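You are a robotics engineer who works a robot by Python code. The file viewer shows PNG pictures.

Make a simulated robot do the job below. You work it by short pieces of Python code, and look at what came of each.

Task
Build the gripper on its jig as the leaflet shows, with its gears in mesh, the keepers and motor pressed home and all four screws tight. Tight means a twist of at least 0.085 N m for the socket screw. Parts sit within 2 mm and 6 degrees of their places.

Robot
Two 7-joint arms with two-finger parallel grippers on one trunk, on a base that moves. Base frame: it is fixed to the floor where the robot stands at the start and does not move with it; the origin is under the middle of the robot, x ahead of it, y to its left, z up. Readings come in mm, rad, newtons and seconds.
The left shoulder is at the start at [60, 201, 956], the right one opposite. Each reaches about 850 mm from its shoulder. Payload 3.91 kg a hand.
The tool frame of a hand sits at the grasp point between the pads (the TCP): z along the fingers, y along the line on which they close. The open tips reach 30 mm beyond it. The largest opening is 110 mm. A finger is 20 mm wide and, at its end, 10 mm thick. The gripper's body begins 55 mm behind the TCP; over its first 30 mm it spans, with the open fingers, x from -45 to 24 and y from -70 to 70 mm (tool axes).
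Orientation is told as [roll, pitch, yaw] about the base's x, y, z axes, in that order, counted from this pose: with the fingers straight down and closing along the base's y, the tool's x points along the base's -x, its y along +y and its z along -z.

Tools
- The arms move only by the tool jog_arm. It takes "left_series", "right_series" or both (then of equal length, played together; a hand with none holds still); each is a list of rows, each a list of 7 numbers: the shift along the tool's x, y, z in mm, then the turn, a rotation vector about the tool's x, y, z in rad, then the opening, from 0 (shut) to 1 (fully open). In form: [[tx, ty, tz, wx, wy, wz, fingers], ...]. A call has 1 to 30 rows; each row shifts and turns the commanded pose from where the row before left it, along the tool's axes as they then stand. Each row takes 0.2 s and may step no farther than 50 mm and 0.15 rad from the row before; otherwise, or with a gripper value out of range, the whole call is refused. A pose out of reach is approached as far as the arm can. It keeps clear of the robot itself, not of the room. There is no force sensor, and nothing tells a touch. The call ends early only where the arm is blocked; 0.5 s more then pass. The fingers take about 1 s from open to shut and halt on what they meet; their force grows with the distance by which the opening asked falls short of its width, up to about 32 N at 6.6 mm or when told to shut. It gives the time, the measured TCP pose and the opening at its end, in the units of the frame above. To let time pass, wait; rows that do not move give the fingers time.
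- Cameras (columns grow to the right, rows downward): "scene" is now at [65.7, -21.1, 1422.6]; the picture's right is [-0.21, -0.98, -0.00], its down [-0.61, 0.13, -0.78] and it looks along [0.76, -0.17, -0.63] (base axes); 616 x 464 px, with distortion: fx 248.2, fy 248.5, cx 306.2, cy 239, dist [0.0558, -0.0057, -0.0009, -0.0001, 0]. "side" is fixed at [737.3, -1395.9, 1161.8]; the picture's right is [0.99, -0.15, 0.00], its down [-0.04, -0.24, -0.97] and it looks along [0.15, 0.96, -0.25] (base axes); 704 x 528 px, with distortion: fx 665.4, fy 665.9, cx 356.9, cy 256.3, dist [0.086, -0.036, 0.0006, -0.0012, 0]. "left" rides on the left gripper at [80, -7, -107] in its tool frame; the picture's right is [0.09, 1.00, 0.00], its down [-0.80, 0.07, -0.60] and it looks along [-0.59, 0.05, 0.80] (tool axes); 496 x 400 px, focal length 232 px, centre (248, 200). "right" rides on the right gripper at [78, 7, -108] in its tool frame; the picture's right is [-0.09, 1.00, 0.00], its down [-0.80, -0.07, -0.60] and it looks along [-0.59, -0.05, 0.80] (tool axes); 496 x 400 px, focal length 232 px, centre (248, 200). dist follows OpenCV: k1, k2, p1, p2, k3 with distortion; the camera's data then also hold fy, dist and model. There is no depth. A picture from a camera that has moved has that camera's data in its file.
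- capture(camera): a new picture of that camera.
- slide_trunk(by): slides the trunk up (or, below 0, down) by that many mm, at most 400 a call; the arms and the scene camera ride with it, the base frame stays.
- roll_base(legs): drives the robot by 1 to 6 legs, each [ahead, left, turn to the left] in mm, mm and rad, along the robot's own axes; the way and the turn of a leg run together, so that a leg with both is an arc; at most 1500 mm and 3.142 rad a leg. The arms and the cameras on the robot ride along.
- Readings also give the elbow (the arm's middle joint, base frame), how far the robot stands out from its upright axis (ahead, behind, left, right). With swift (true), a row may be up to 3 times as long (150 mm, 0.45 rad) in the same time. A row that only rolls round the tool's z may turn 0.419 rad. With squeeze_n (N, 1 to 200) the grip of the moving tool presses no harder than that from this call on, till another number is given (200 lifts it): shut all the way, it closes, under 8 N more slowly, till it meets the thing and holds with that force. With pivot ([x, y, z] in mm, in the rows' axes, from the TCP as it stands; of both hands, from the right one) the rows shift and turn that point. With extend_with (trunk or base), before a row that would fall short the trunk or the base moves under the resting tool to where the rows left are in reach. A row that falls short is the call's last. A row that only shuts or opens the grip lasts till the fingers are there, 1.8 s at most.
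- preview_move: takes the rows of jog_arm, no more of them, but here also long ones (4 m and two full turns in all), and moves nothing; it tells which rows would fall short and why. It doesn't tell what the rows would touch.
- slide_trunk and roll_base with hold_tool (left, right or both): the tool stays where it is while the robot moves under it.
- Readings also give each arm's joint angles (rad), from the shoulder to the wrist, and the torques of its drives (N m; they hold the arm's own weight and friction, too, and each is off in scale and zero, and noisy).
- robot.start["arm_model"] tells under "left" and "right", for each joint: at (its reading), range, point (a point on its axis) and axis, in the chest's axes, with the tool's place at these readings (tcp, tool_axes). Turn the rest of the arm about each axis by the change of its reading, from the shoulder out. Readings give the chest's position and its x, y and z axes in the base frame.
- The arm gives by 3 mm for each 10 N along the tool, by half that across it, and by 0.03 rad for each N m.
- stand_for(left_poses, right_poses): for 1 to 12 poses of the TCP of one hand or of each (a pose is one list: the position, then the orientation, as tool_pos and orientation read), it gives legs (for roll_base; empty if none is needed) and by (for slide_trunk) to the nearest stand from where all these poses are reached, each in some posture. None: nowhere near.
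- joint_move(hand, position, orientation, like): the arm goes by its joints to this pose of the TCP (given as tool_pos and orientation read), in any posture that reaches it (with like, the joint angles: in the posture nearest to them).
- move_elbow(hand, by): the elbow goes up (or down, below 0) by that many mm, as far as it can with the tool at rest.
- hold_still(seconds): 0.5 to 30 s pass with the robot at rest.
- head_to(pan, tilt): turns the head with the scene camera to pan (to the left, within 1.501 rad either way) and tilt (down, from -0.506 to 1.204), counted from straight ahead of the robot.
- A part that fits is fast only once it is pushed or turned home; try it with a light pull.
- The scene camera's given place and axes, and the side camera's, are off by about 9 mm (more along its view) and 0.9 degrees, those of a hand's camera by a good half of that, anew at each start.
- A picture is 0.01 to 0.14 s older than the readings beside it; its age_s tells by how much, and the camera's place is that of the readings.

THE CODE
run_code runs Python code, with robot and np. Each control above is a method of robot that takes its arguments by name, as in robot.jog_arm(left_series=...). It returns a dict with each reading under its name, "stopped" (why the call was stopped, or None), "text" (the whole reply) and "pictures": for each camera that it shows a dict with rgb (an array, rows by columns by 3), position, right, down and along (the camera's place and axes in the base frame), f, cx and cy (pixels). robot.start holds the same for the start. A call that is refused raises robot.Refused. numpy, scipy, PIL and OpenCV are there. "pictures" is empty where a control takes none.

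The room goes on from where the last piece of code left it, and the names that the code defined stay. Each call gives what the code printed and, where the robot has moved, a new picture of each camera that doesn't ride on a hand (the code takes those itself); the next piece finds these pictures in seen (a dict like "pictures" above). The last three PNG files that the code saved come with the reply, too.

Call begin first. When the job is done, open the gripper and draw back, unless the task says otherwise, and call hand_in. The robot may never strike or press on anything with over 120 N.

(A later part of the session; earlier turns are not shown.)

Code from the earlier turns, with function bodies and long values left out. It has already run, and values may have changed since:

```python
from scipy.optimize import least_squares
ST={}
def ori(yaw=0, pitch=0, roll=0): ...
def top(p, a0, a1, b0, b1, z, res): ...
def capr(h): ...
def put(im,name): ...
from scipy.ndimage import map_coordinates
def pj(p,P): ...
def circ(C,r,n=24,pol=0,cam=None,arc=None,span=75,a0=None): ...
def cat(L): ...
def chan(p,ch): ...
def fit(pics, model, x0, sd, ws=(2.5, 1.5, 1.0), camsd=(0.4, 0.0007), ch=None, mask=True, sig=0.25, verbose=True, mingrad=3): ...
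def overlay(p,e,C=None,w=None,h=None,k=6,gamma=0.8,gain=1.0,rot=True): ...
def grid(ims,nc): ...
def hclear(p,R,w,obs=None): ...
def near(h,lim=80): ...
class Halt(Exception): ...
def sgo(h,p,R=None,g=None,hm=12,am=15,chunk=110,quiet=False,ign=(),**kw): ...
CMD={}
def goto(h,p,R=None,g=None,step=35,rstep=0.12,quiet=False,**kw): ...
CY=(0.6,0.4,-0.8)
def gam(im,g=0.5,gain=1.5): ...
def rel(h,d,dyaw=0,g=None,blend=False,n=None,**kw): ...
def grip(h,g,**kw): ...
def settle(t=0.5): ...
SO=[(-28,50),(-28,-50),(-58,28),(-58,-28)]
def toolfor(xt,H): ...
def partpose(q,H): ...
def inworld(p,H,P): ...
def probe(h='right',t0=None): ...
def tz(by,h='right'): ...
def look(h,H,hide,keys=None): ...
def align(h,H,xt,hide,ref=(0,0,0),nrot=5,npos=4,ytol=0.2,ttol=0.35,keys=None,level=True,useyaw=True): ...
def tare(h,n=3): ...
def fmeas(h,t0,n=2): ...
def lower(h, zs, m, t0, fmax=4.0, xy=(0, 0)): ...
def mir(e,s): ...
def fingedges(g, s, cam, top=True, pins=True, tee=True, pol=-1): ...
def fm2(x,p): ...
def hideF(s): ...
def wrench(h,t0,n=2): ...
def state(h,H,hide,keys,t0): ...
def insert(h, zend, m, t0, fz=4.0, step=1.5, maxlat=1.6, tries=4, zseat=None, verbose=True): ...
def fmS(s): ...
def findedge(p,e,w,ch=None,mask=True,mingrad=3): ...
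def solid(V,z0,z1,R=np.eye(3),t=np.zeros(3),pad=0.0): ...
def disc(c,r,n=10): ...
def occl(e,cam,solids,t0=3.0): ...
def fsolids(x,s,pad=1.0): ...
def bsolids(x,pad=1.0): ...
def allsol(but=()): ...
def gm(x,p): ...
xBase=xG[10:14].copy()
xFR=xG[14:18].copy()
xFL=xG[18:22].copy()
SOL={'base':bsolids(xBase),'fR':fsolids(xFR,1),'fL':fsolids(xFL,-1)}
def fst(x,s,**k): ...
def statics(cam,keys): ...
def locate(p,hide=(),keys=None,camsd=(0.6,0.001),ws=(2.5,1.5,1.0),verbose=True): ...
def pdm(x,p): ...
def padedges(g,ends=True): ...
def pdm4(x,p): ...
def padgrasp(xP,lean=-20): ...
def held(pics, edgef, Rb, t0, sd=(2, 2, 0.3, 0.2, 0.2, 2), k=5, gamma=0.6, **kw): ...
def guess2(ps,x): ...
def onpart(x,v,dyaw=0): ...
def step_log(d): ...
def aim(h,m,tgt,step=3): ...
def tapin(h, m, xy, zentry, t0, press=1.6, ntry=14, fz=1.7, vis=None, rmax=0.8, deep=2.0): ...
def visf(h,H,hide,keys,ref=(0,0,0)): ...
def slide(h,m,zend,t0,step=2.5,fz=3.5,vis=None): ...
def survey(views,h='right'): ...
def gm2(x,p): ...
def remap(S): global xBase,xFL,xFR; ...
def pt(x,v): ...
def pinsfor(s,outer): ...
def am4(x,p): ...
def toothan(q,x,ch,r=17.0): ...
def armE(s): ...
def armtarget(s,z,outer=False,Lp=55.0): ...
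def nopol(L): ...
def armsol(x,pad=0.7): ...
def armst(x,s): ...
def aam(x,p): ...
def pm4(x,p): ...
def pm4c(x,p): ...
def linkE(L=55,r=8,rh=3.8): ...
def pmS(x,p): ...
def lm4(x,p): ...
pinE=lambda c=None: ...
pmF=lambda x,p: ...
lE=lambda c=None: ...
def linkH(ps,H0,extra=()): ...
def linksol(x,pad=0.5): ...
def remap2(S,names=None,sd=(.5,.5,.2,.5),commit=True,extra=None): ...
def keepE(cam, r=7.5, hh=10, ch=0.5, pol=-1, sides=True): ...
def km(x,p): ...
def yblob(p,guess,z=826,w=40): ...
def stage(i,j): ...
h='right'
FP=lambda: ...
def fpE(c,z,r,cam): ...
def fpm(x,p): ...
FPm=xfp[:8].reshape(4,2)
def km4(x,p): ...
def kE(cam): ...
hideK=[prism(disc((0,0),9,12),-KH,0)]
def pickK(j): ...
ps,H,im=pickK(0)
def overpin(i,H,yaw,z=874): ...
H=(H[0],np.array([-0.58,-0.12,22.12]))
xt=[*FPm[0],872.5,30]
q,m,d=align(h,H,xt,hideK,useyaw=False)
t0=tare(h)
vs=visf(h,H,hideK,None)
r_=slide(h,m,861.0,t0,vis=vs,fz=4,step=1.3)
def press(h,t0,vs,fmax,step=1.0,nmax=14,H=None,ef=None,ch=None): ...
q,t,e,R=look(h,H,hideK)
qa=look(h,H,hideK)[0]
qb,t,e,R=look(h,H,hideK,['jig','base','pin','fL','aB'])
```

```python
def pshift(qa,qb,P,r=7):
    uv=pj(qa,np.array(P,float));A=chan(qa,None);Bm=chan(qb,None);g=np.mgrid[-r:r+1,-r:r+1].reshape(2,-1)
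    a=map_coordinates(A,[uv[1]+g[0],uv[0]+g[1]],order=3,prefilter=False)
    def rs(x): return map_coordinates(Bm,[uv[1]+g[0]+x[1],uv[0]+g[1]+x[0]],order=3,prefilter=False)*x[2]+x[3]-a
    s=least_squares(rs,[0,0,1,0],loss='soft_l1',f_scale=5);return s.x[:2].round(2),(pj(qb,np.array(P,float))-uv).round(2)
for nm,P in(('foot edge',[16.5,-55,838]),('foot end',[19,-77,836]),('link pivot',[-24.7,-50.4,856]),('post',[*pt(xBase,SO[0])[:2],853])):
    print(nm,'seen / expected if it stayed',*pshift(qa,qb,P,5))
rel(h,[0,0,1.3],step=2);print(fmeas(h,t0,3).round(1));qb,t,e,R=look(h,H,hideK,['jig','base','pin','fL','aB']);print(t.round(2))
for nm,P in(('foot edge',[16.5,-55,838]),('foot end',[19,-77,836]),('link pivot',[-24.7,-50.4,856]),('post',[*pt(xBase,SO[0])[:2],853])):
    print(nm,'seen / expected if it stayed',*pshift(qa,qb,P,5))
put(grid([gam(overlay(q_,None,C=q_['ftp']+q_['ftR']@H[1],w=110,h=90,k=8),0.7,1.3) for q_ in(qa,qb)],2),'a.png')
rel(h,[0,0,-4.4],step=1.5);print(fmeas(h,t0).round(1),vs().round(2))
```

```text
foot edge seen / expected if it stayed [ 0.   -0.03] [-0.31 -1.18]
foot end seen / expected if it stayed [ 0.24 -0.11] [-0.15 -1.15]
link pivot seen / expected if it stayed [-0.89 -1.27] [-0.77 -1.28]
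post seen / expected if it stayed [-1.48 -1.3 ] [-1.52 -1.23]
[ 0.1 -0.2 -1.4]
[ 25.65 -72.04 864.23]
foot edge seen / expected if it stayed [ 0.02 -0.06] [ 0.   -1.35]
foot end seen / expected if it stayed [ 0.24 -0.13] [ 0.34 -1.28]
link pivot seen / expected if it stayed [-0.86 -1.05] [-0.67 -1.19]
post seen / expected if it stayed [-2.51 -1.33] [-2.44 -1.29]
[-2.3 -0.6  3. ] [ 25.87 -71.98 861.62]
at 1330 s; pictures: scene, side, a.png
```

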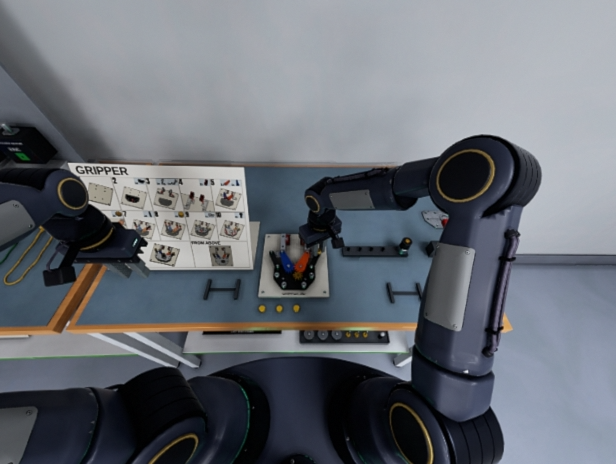

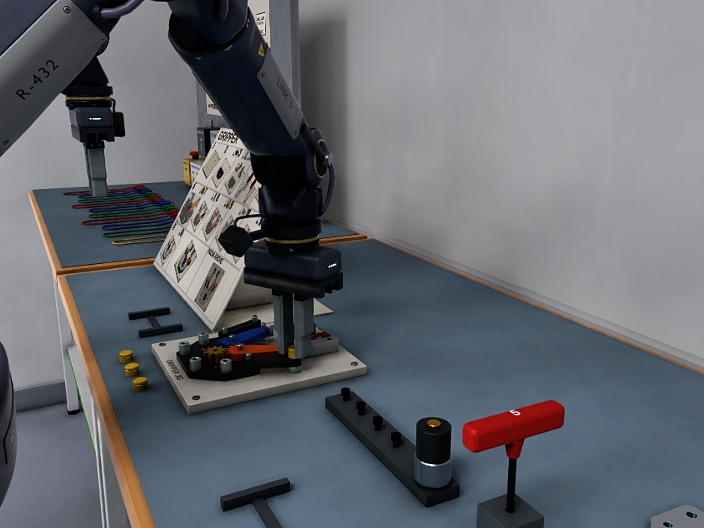

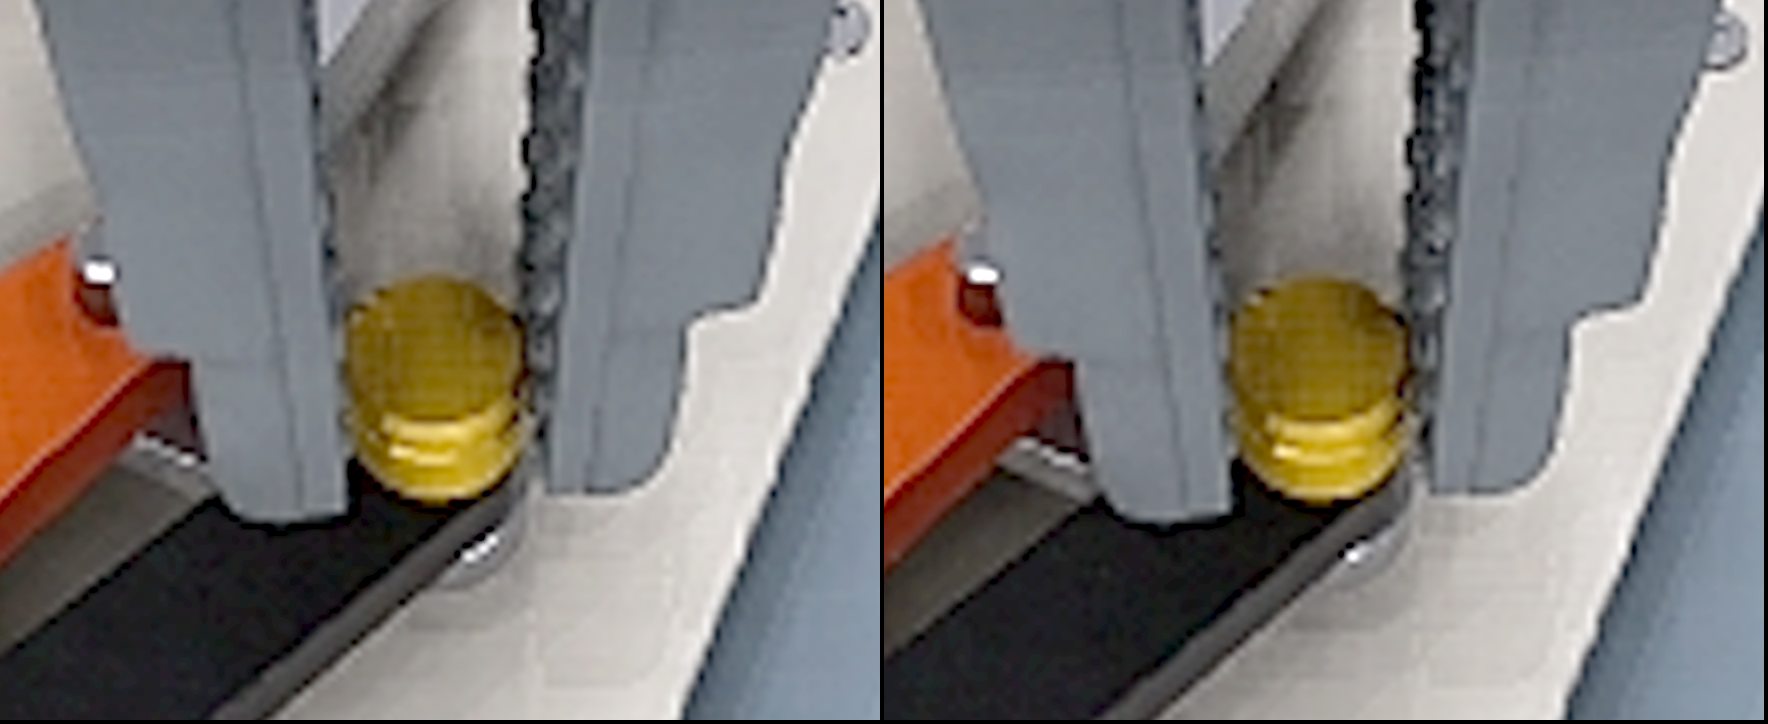

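```python
def relK():
    f_=fmeas(h,t0,1)
    if f_[2]>1.5: rel(h,[0,0,min(1.2,f_[2]/2.5)])
    grip(h,22/110);rel(h,[0,0,32]);settle()
def repin(idx,views):
    global FPm
    S=survey(views);Gf,gm_,x=remap2(S)
    def fm_(x,p): return cat([circ([x[2*k],x[2*k+1],856.96],3.35,16,0) for k in range(len(idx))])
    x,Gp,D=fit(Gf,fm_,np.ravel(FPm[idx]),.6,ws=(1.6,1.0,0.8),camsd=None,ch=(0,0.3,0.7),verbose=False)
    print('pins moved',(x.reshape(-1,2)-FPm[idx]).round(2));FPm[idx]=x.reshape(-1,2);return Gf
def ksol(c): return [solid(disc(c,8,12),850,862,pad=0.3)]
relK();SOL['k0']=ksol(FPm[0])
Gf=repin([1,2,3],[((45,-30,900),ori(0,-12)),((25,-20,902),ori(70,0))])
put(gam(top(Gf[0],-40,60,-95,95,858,7),0.7,1.2),'c.png')
def doK(j,i,yaw):
    global H,m,t0,vs,ps
    sgo(h,[-60,-20,905],ori(0,0),quiet=True)
    ps,H,im=pickK(j)
    xt=overpin(i,H,yaw)
    Hn,im=held([ps[2],capr(h)],kE,H[0],H[1],sd=(1.5,1.5,0.01,0.01,0.01,0.01),ch=CY,k=9,verbose=False);print('H',Hn[1].round(2))
    H=(H[0],np.array([(Hn[1][0]+H[1][0])/2,-0.12,H[1][2]]))
    q,m,d=align(h,H,[*FPm[i],872.5,yaw],hideK,useyaw=False)
    t0=tare(h);vs=visf(h,H,hideK,None)
    if not tapin(h,m,FPm[i],869.0,t0,vis=vs): raise Halt('not in')
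    r_=slide(h,m,861.0,t0,vis=vs,fz=4,step=1.5)
    if vs()[2]>862.6: raise Halt('high')
    press(h,t0,vs,15,step=1.5)
def pulltest(Ps):
    f_=fmeas(h,t0,1);rel(h,[0,0,f_[2]/2.3],step=2);print('eased',fmeas(h,t0).round(1),vs().round(2));qa=look(h,H,hideK)[0];za=vs()[2];n=0
    while n<5:
        rel(h,[0,0,1.2],step=2);n+=1;f_=fmeas(h,t0,2);qb,t,e,R=look(h,H,hideK,['jig','base','pin']);print(' pull',f_.round(1),t.round(2))
        if t[2]-za>1.3 or f_[2]<-3.5: break
    for nm,P in Ps: print(nm,'seen / expected if it stayed',*pshift(qa,qb,P,5))
    put(grid([gam(overlay(q_,None,C=q_['ftp']+q_['ftR']@H[1],w=110,h=90,k=8),0.7,1.3) for q_ in(qa,qb)],2),'a.png')
    rel(h,[0,0,-1.2*n-0.4],step=1.5);print('down',fmeas(h,t0).round(1),vs().round(2))
doK(1,1,20)
```

```text
base [-24.59  -0.44 840.79  -0.16] change [-0.08 -0.01  0.13  0.01]
fR [ 47.26 -37.69 850.41  -0.27] change [-0.12  0.26  0.12  0.28]
fL [ 47.32  37.78 850.41   0.99] change [ 0.09 -0.03 -0.02  0.03]
aO [-24.92 -17.6  850.39 -23.28] change [0.01 0.19 0.09 0.14]
aB [-24.73  16.86 850.16  23.62] change [-0.12  0.15 -0.2   0.06]
pin [-54.28 -11.39 852.45   6.07] change [ 0.01  0.08  0.12 -0.1 ]
lR [-25.24 -50.15 850.34 -22.76] change [0.16 0.24 0.05 0.26]
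lL [-25.14  49.81 849.99  23.95] change [ 0.06  0.09 -0.09  0.01]
[[-0.99  0.37 -0.06  0.44 -0.4   0.17]
 [-1.02 -0.63  0.83 -0.28  1.44  0.34]]
pins moved [[-0.06 -0.02]
 [-0.05  0.15]
 [-0.01  0.  ]]
width 15.0 f [-0.3  0.8  1.6] dev [-1.5  0.3  0.8]
 arm {} hand {} elbow [-205. -168. 1323.] chest z 1044.2
lifted, width 15.0
 located: n 29 med 0.11 shift [-0.59  0.1   0.36] [ 1.1 -0.  -1.3]
 located: n 31 med 0.17 shift [ 0.25 -0.25  0.47] [ 0.7 -0.1 -0.9]
fk [-0.54 -0.14 22.14] jig [-0.71 -0.09 22.55]
before [-0.47  0.15 22.34] held [-0.75 -0.17 22.34]
 arm {} hand {} elbow [-149. -226. 1282.] chest z 1045.4
H [-0.74 -0.2  22.34]
 off [ 0.28  0.13 -2.32] yaw 0 tilt [0.2  0.21] n 538
 mean off [-0.03 -0.12 -0.09] scatter [0.24 0.3  0.34] last [-0.17 -0.6  -0.47] yaw [20.2   0.17  0.22]
  try 0 [0. 0.] f [ 0.  -0.6 -0.2] [ 25.52 -38.55 867.25]
   deeper: f [ 0.1  0.  -0.4] [ 25.38 -38.86 865.37]
  aim z 863.9 f [ 0.1  0.  -0.5] [ 25.76 -38.81 863.74]
  aim z 862.4 f [ 0.  -0.  -0.2] [ 25.44 -38.8  861.98]
  aim z 861.0 f [-0.6 -2.   4.2] [ 25.4  -38.75 862.05]
  cmd z 881.1 f [-1.1 -2.6  6.5] [ 25.4  -38.73 862.03]  w 15.0
  cmd z 879.6 f [-2.  -1.2 11.4] [ 25.4  -38.76 861.99]  w 15.0
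  cmd z 878.1 f [-2.3 -1.5 13.5] [ 25.39 -38.76 862.  ]  w 15.0
  cmd z 876.6 f [-2.9 -2.2 18. ] [ 25.39 -38.74 861.98]  w 15.0
at 1373 s; pictures: scene, side, c.png
```

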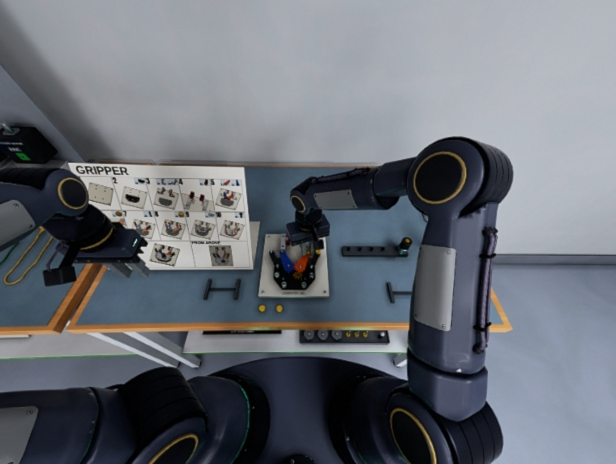

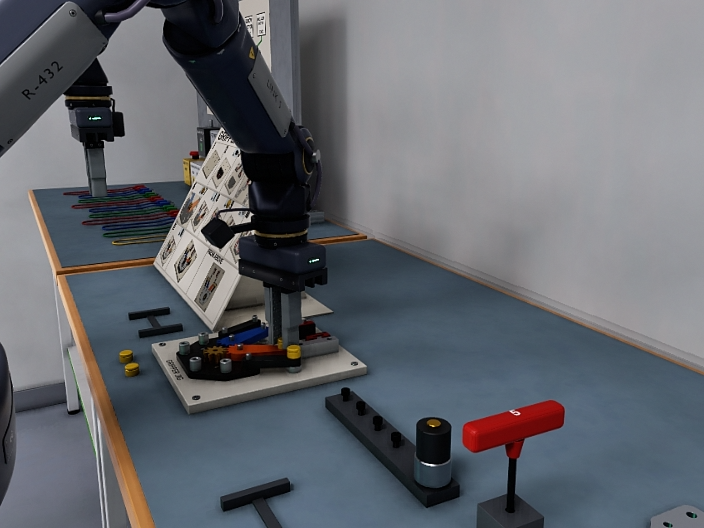

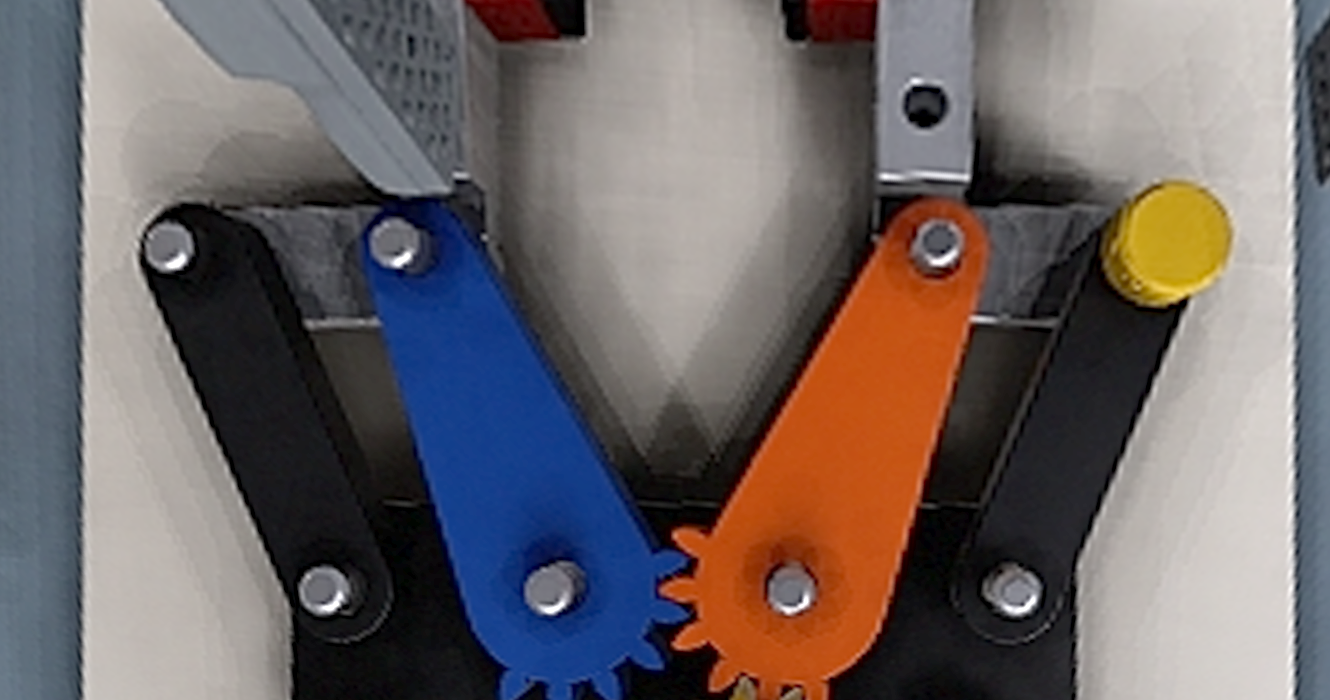

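```python
PT=lambda s_:[('finger hole',[xFR[0],-s_*38,850.4]),('orange pivot',[*pt(xBase,(0,-17.5))[:2],856]),('post',[*pt(xBase,SO[0])[:2],853])]
pulltest(PT(1))
```

```text
eased [ 0.2 -2.1 -0.4] [ 25.37 -38.74 862.42]
 pull [ 0.5  0.1 -1.3] [ 25.42 -39.02 863.43]
 pull [ 0.3 -1.6 -1.5] [ 25.47 -38.8  864.25]
finger hole seen / expected if it stayed [0.01 0.01] [ 0.1  -1.34]
orange pivot seen / expected if it stayed [-0.46 -0.83] [-0.47 -0.87]
post seen / expected if it stayed [-2.02 -0.74] [-2.14 -0.54]
down [-0.1 -2.2  0.2] [ 25.49 -38.75 862.35]
at 1381 s; pictures: scene, side, a.png
```

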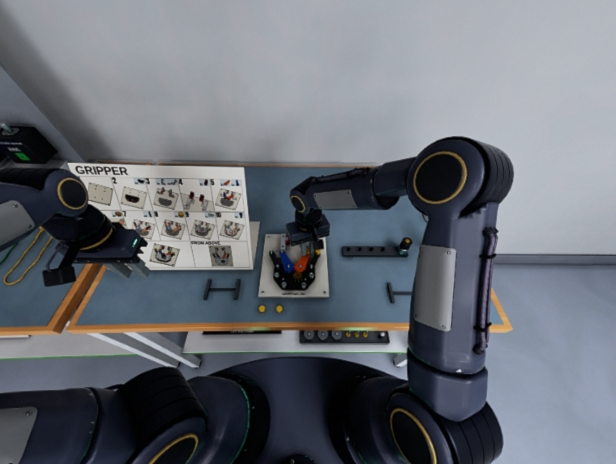

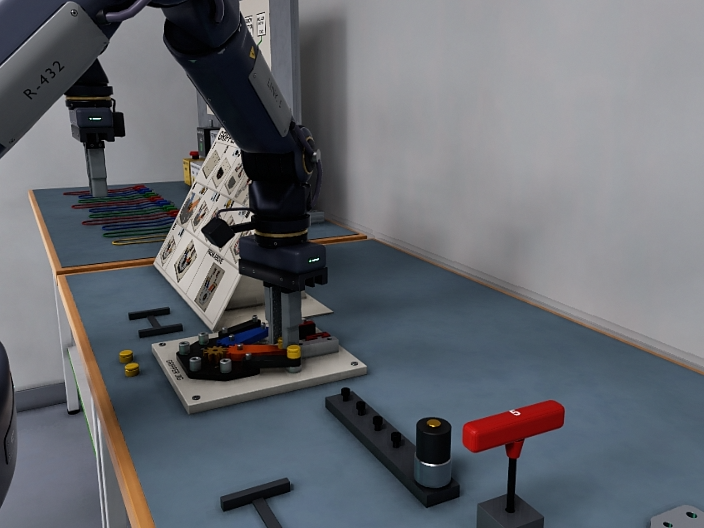

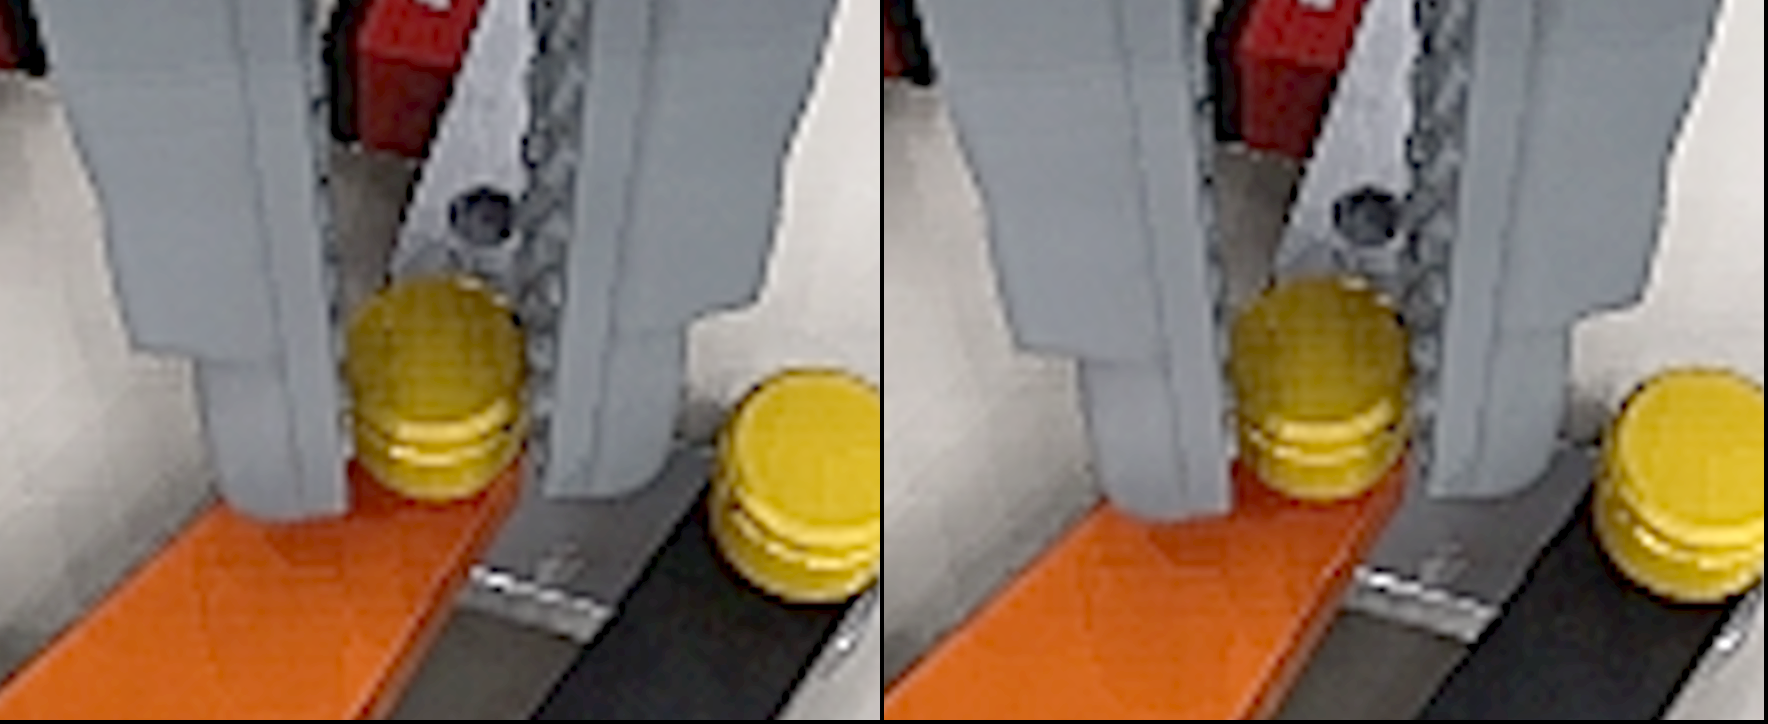

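```python
rel(h,[0,0,-1.2],step=1.5);print(fmeas(h,t0).round(1),vs().round(2))
relK();SOL['k1']=ksol(FPm[1])
for yw in(70,80,90,100): print(yw,hclear(np.array([*FPm[3],883.]),ori(yw),25)['leaflet'],hclear(np.array([*FPm[3],915.]),ori(yw),25)['leaflet'])
Gf=repin([2,3],[((40,0,900),ori(0,-10)),((25,0,902),ori(70,0))])
doK(2,3,90)
PT2=[('inner pin',[*FPm[2],857]),('blue pivot',[*pt(xBase,(0,17.5))[:2],856]),('link pivot',[*pt(xBase,(0,50))[:2],856])]
pulltest(PT2)
```

```text
[-0.4 -1.   3.8] [ 25.51 -38.81 862.34]
70 12.1 18.3
80 9.6 13.2
90 4.5 4.7
100 -2.9 -0.7
base [-24.65  -0.5  840.71  -0.16] change [-0.07 -0.06 -0.08  0.  ]
fR [ 47.42 -37.72 850.33  -0.96] change [ 0.16 -0.03 -0.08 -0.69]
fL [ 47.32  37.77 850.44   0.93] change [-0.   -0.01  0.03 -0.06]
aO [-24.82 -17.81 850.42 -22.99] change [ 0.1  -0.21  0.03  0.29]
aB [-24.69  16.88 850.26  23.34] change [ 0.04  0.02  0.1  -0.29]
pin [-54.32 -11.43 852.44   6.13] change [-0.04 -0.04 -0.01  0.06]
lR [-25.26 -50.27 850.46 -22.64] change [-0.02 -0.12  0.12  0.12]
lL [-25.15  49.73 850.09  23.8 ] change [-0.01 -0.07  0.1  -0.15]
[[-0.5  -0.46  0.68  0.06 -1.38  0.03]
 [-0.22 -0.64  0.67  0.17  1.18  0.09]]
pins moved [[-0.04 -0.12]
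 [-0.04  0.33]]
width 14.7 f [ 0.6  0.2 -1.2] dev [-0.3  1.  -0.2]
 arm {} hand {} elbow [-204. -133. 1314.] chest z 1045.0
lifted, width 14.7
 located: n 23 med 0.1 shift [-0.34 -0.   -0.28] [ 0.2  0.  -0.3]
 located: n 26 med 0.17 shift [-0.26 -0.42 -0.38] [ 0.2  0.1 -0.4]
fk [-0.03 -0.57 22.1 ] jig [-0.33 -0.37 21.77]
before [-0.31 -0.21 21.93] held [-0.83 -0.1  21.93]
Traceback (most recent call last):
  File "code139", line 5, in <module>
    doK(2,3,90)
    ~~~^^^^^^^^
  File "code137", line 19, in doK
    xt=overpin(i,H,yaw)
  File "code132", line 17, in overpin
    sgo(h,[-40,np.clip(Pt[1],-60,20),Pt[2]+14],Rt,quiet=True);sgo(h,Pt+[0,0,10],Rt,quiet=True);goto(h,Pt,Rt,quiet=True);settle();near(h);return xt
                                                              ~~~^^^^^^^^^^^^^^^^^^^^^^^^^^^^^
  File "code42", line 7, in sgo
    if min(c.values())<hm: raise Halt(f'hand {t} {c}')
                           ^^^^^^^^^^^^^^^^^^^^^^^^^^^
Halt: hand 0.9090909090909092 {'leaflet': 9.8, 'leafsup': 92.6, 'wall': 403.9, 'panel': 627.1, 'key': 388.4, 'motor': 309.3, 'foot': 72.2}
at 1406 s; pictures: scene, side
```

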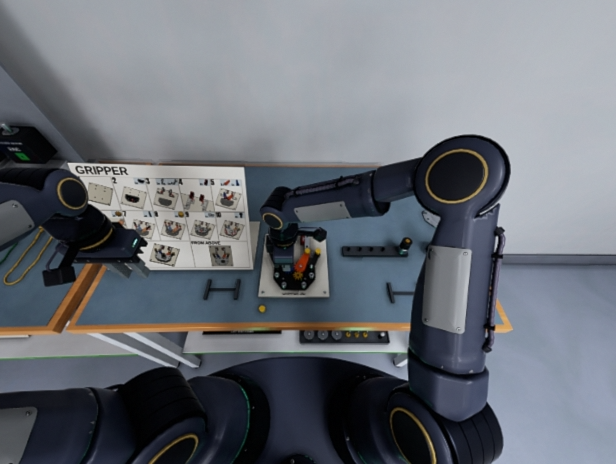

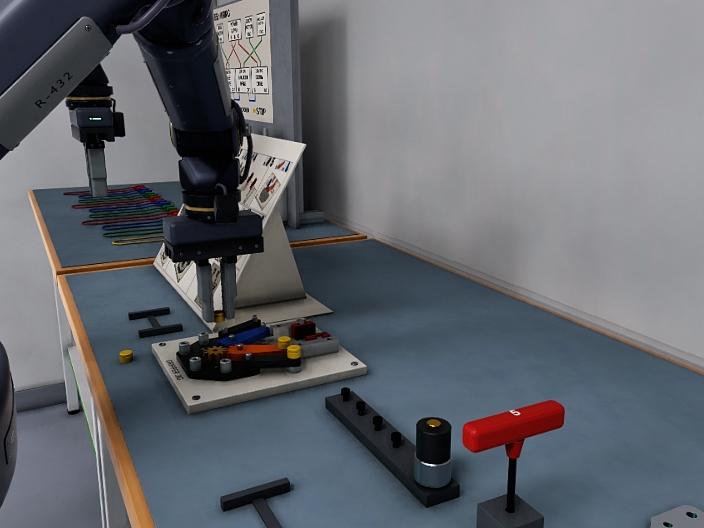

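```python
for yw in(-30,-15,0,20,40,50,55,60,65,70,75): print(yw,[hclear(np.array([*FPm[3],z]),ori(yw),25)['leaflet'] for z in(883.,900,915)],[hclear(np.array([*FPm[2],z]),ori(yw),25)['leaflet'] for z in(883.,915)])
```

```text
-30 [-3.9, -3.3, -2.7] [12.5, 20.0]
-15 [-4.0, -3.7, -3.7] [16.0, 21.0]
0 [-3.8, -3.6, -3.6] [14.8, 15.0]
20 [-3.8, 0.9, 6.2] [3.8, 15.6]
40 [2.8, 9.6, 15.9] [21.6, 34.5]
50 [7.0, 12.9, 18.3] [30.1, 41.5]
55 [8.8, 14.3, 19.0] [33.8, 44.1]
60 [10.2, 14.9, 19.0] [37.0, 46.0]
65 [10.9, 15.0, 18.6] [39.5, 47.3]
70 [11.8, 15.0, 18.0] [41.5, 47.8]
75 [11.4, 14.2, 16.4] [42.3, 47.2]
at 1406 s; pictures: none, as the robot has not moved
```

```python
def overpin(i,H,yaw,z=874):
    xt=[*FPm[i],z,yaw];Pt,Rt=toolfor(xt,H)
    sgo(h,[-40,np.clip(Pt[1],-60,20),Pt[2]+14],Rt,quiet=True);sgo(h,Pt+[0,0,10],Rt,quiet=True,hm=9);goto(h,Pt,Rt,quiet=True);settle();near(h);return xt
def fitK(i,yaw):
    global H,m,t0,vs
    xt=overpin(i,H,yaw)
    Hn,im=held([ps[2],capr(h)],kE,H[0],H[1],sd=(1.5,1.5,0.01,0.01,0.01,0.01),ch=CY,k=9,verbose=False);print('H',Hn[1].round(2))
    H=(H[0],np.array([(Hn[1][0]+H[1][0])/2+0.1,-0.12,H[1][2]]))
    q,m,d=align(h,H,[*FPm[i],872.5,yaw],hideK,useyaw=False)
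    t0=tare(h);vs=visf(h,H,hideK,None)
    if not tapin(h,m,FPm[i],869.0,t0,vis=vs): raise Halt('not in')
    r_=slide(h,m,861.0,t0,vis=vs,fz=4,step=1.5)
    if vs()[2]>862.6: raise Halt('high')
    press(h,t0,vs,15,step=1.5)
fitK(3,68);near(h)
PT2=[('inner pin',[*FPm[2],857]),('blue pivot',[*pt(xBase,(0,17.5))[:2],856]),('link pivot',[*pt(xBase,(0,50))[:2],856])]
pulltest(PT2)
```

```text
arm {'leaflet': 22.0} hand {'leaflet': 15.9, 'leafsup': 75.6, 'foot': 58.5} elbow [-118. -171. 1242.] chest z 1045.4
H [-0.76 -0.18 21.93]
 off [-0.02  0.74 -2.42] yaw 0 tilt [-0.11 -0.29] n 397
 mean off [ 0.12 -0.15  0.01] scatter [0.34 0.3  0.28] last [ 0.58 -0.74  0.06] yaw [67.96 -0.1  -0.3 ]
  try 0 [0. 0.] f [ 0.1 -0.  -0. ] [ 25.03  72.16 867.54]
   deeper: f [ 0.  -0.1  0.2] [ 24.92  72.06 865.57]
  aim z 863.9 f [ 0.2 -0.  -0.2] [ 24.86  71.96 863.62]
  aim z 862.4 f [0.  0.1 0.1] [ 24.8   71.98 862.65]
  aim z 861.0 f [ 0.3  0.2 -0.1] [ 24.77  72.16 861.55]
  cmd z 880.7 f [-0.6 -0.2  4.9] [ 25.04  72.39 861.42]  w 14.7
  cmd z 879.2 f [-0.7 -0.7  6.6] [ 25.09  72.41 861.43]  w 14.7
  cmd z 877.7 f [-1.4 -1.4 10.8] [ 25.2   72.45 861.4 ]  w 14.7
  cmd z 876.2 f [-1.8 -1.8 13.1] [ 25.25  72.52 861.42]  w 14.7
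  cmd z 874.7 f [-2.2 -2.4 17.5] [ 25.27  72.62 861.32]  w 14.7
 arm {'leaflet': 16.7} hand {'leaflet': 10.1, 'leafsup': 71.1, 'foot': 46.7} elbow [-115. -168. 1235.] chest z 1045.4
eased [0.5 0.7 2.1] [ 25.36  72.56 861.45]
 pull [-0.  -0.1 -0.8] [ 24.89  72.29 862.34]
 pull [ 0.4  0.2 -0.9] [ 24.88  72.17 863.26]
inner pin seen / expected if it stayed [-0.04 -0.05] [-0.09 -0.07]
blue pivot seen / expected if it stayed [-0.89  1.26] [-1.11  1.22]
link pivot seen / expected if it stayed [-0.98  0.21] [-1.22  0.26]
down [0.9 0.3 1.9] [ 25.16  72.11 861.45]
at 1439 s; pictures: scene, side, a.png
```

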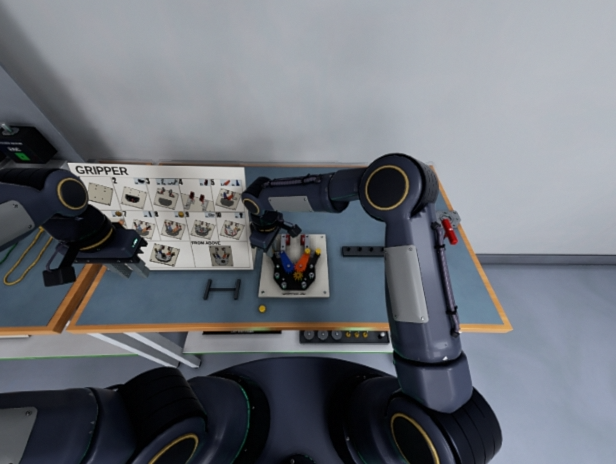

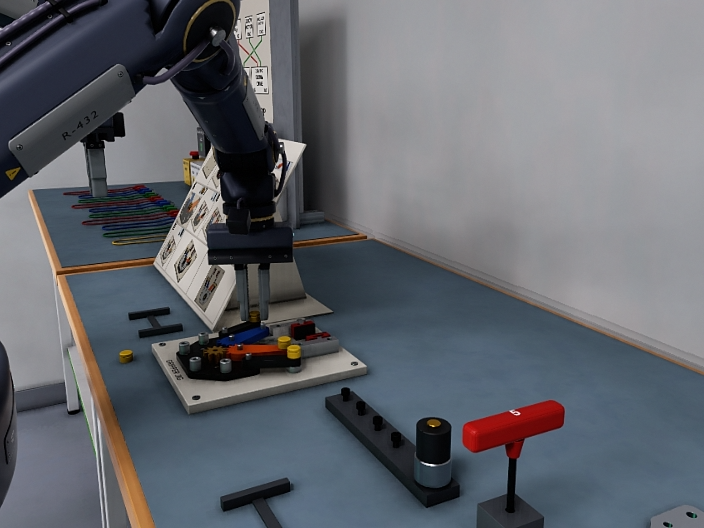

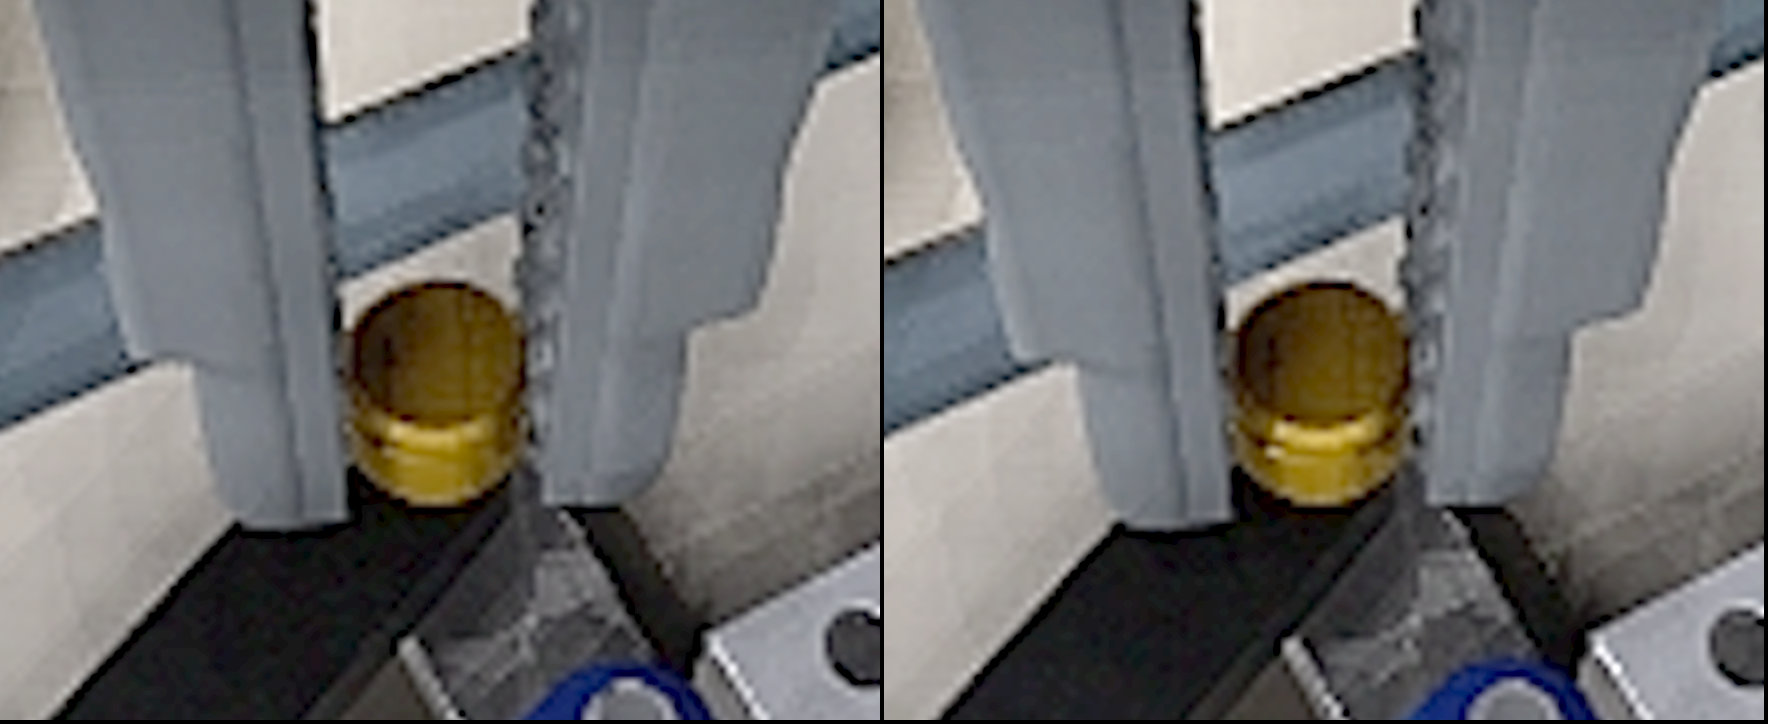

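```python
PT2=[('finger hole',[*xFL[:2],850.4]),('finger hole 2',[*pt(xFL,(40,0))[:2],850.4]),('foot edge',[16.5,55,840]),('blue pivot',[*pt(xBase,(0,17.5))[:2],856])]
pulltest(PT2)
```

```text
eased [ 0.1  0.2 -0.4] [ 24.83  72.   861.48]
 pull [ 0.3  0.3 -1.3] [ 24.79  71.87 862.32]
 pull [ 0.8  0.7 -1.3] [ 24.84  71.85 863.16]
finger hole seen / expected if it stayed [ 0.03 -0.03] [ 0.64 -0.76]
finger hole 2 seen / expected if it stayed [0.04 0.  ] [ 1.04 -0.94]
foot edge seen / expected if it stayed [ 0.04 -0.06] [ 0.14 -0.71]
blue pivot seen / expected if it stayed [-0.35  0.16] [-0.3   0.13]
down [ 0.3  0.5 -0.8] [ 25.28  71.93 861.47]
at 1446 s; pictures: scene, side, a.png
```

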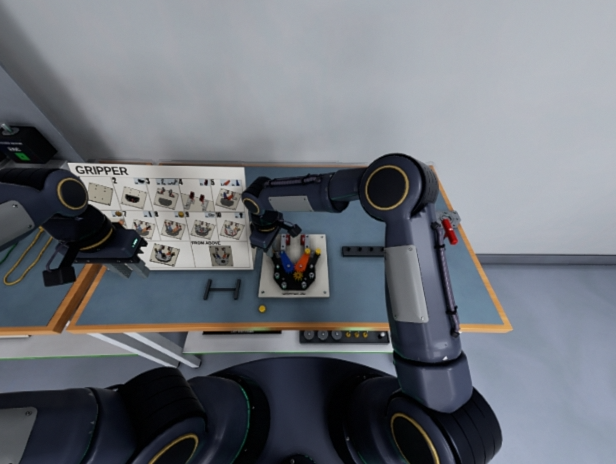

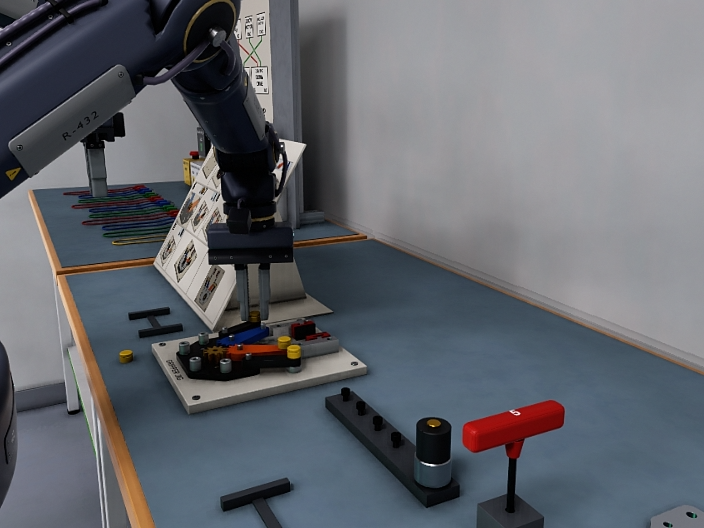

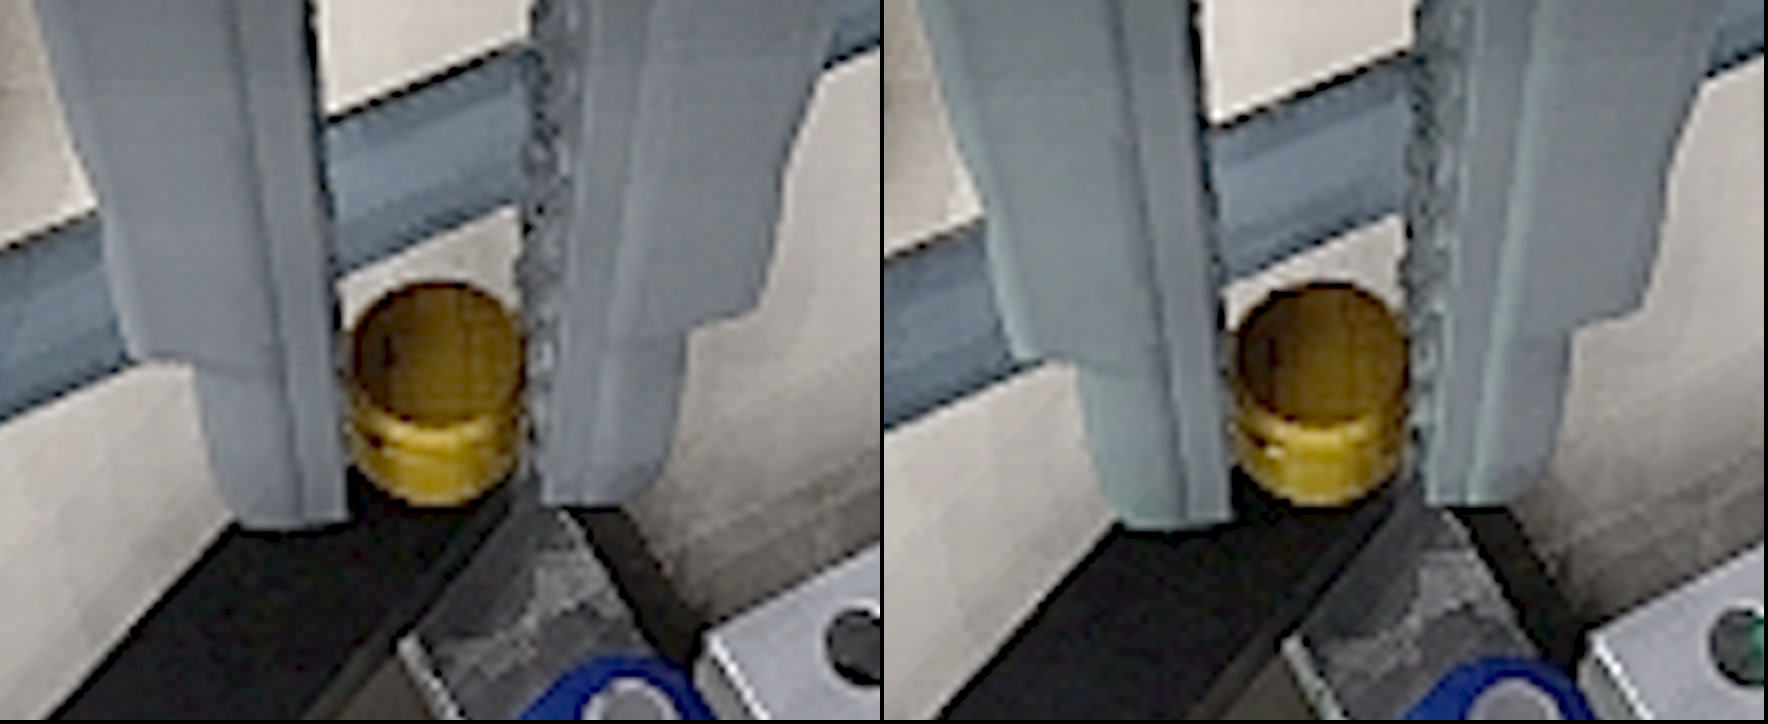

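```python
rel(h,[0,0,-1.2],step=1.5);print(fmeas(h,t0).round(1),vs().round(2))
relK();SOL['k3']=ksol(FPm[3])
goto(h,[15,20,915],ori(68),quiet=True)
Gf=repin([2],[((25,0,905),ori(70,0)),((40,0,903),ori(0,-10))])
sgo(h,[-60,20,905],ori(0,0),quiet=True)
ps,H,im=pickK(3)
fitK(2,70);near(h)
PT2=[('finger hole',[*xFL[:2],850.4]),('finger hole 2',[*pt(xFL,(40,0))[:2],850.4]),('blue pivot',[*pt(xBase,(0,17.5))[:2],856]),('post',[*pt(xBase,(-58,-28))[:2],853])]
pulltest(PT2)
```

```text
[0.5 0.5 2.4] [ 25.25  71.94 861.43]
base [-24.68  -0.5  840.83  -0.2 ] change [-0.02 -0.    0.12 -0.04]
fR [ 47.37 -37.69 850.35  -1.  ] change [-0.04  0.02  0.02 -0.04]
fL [ 47.16  37.63 850.39   0.5 ] change [-0.17 -0.14 -0.05 -0.43]
aO [-24.83 -17.74 850.37 -23.09] change [-0.01  0.07 -0.05 -0.09]
aB [-24.88  16.87 850.4   23.85] change [-0.19 -0.01  0.13  0.51]
pin [-54.34 -11.38 852.43   6.1 ] change [-0.01  0.05 -0.01 -0.03]
lR [-25.31 -50.27 850.47 -22.64] change [-0.05 -0.    0.02 -0.  ]
lL [-24.83  49.6  850.2   23.95] change [ 0.32 -0.14  0.11  0.15]
[[-0.32 -0.65  0.39 -0.36 -0.03 -0.05]
 [-0.02  0.34  0.67  0.45 -0.81  0.74]]
pins moved [[-0.08  0.07]]
width 15.0 f [-0.   0.2 -1.1] dev [ 0.1 -0.4  0.8]
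 arm {} hand {} elbow [-199. -106. 1301.] chest z 1045.7
lifted, width 15.0
 located: n 42 med 0.15 shift [-0.49 -0.43 -0.02] [-0.2  0.  -0.1]
 located: n 42 med 0.14 shift [-0.51 -0.33 -0.03] [ 0.2  0.  -0.5]
fk [-0.51  0.07 22.7 ] jig [-1.01  0.45 22.68]
before [-1.08 -0.18 22.68] held [-1.13 -0.12 22.68]
 arm {'leaflet': 46.6} hand {'leaflet': 43.8} elbow [-122. -194. 1249.] chest z 1045.9
H [-1.05 -0.12 22.68]
 off [ 0.35 -0.25 -2.31] yaw 0 tilt [0.22 0.1 ] n 524
 mean off [0.   0.03 0.16] scatter [0.11 0.26 0.34] last [0.01 0.13 0.81] yaw [69.93  0.22  0.09]
  try 0 [0. 0.] f [ 0.  -0.  -0.1] [ 25.2   38.62 868.14]
   deeper: f [ 0.3  0.4 -0.3] [ 25.1   38.61 865.11]
  aim z 863.9 f [ 0.4  0.6 -0. ] [ 25.04  38.59 863.73]
  aim z 862.4 f [ 0.5  0.6 -0.2] [ 24.99  38.59 862.35]
  aim z 861.0 f [1.6 1.8 2.3] [ 25.23  38.97 861.87]
  cmd z 881.7 f [0.4 0.6 7.1] [ 25.23  38.99 861.85]  w 15.0
  cmd z 880.2 f [-0.1 -0.1  9.5] [ 25.21  39.   861.85]  w 15.0
  cmd z 878.7 f [-1.1 -0.9 14. ] [ 25.22  39.01 861.82]  w 15.0
  cmd z 877.2 f [-1.3 -1.3 16.3] [ 25.25  39.03 861.79]  w 15.0
 arm {'leaflet': 44.6} hand {'leaflet': 42.2, 'foot': 77.4} elbow [-115. -193. 1242.] chest z 1045.7
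eased [ 0.7  1.  -1. ] [ 25.28  38.99 861.98]
 pull [ 0.4  0.9 -1.4] [ 25.37  39.07 862.88]
 pull [ 0.4  0.7 -1.4] [ 25.36  39.06 864.59]
finger hole seen / expected if it stayed [0.26 0.01] [ 0.34 -1.84]
finger hole 2 seen / expected if it stayed [ 0.04 -0.16] [ 0.8  -1.92]
blue pivot seen / expected if it stayed [-0.85 -1.17] [-0.92 -1.31]
post seen / expected if it stayed [0. 0.] [-3.46  1.68]
down [ 0.   0.5 -0.8] [ 25.21  38.98 861.92]
at 1499 s; pictures: scene, side, a.png
```

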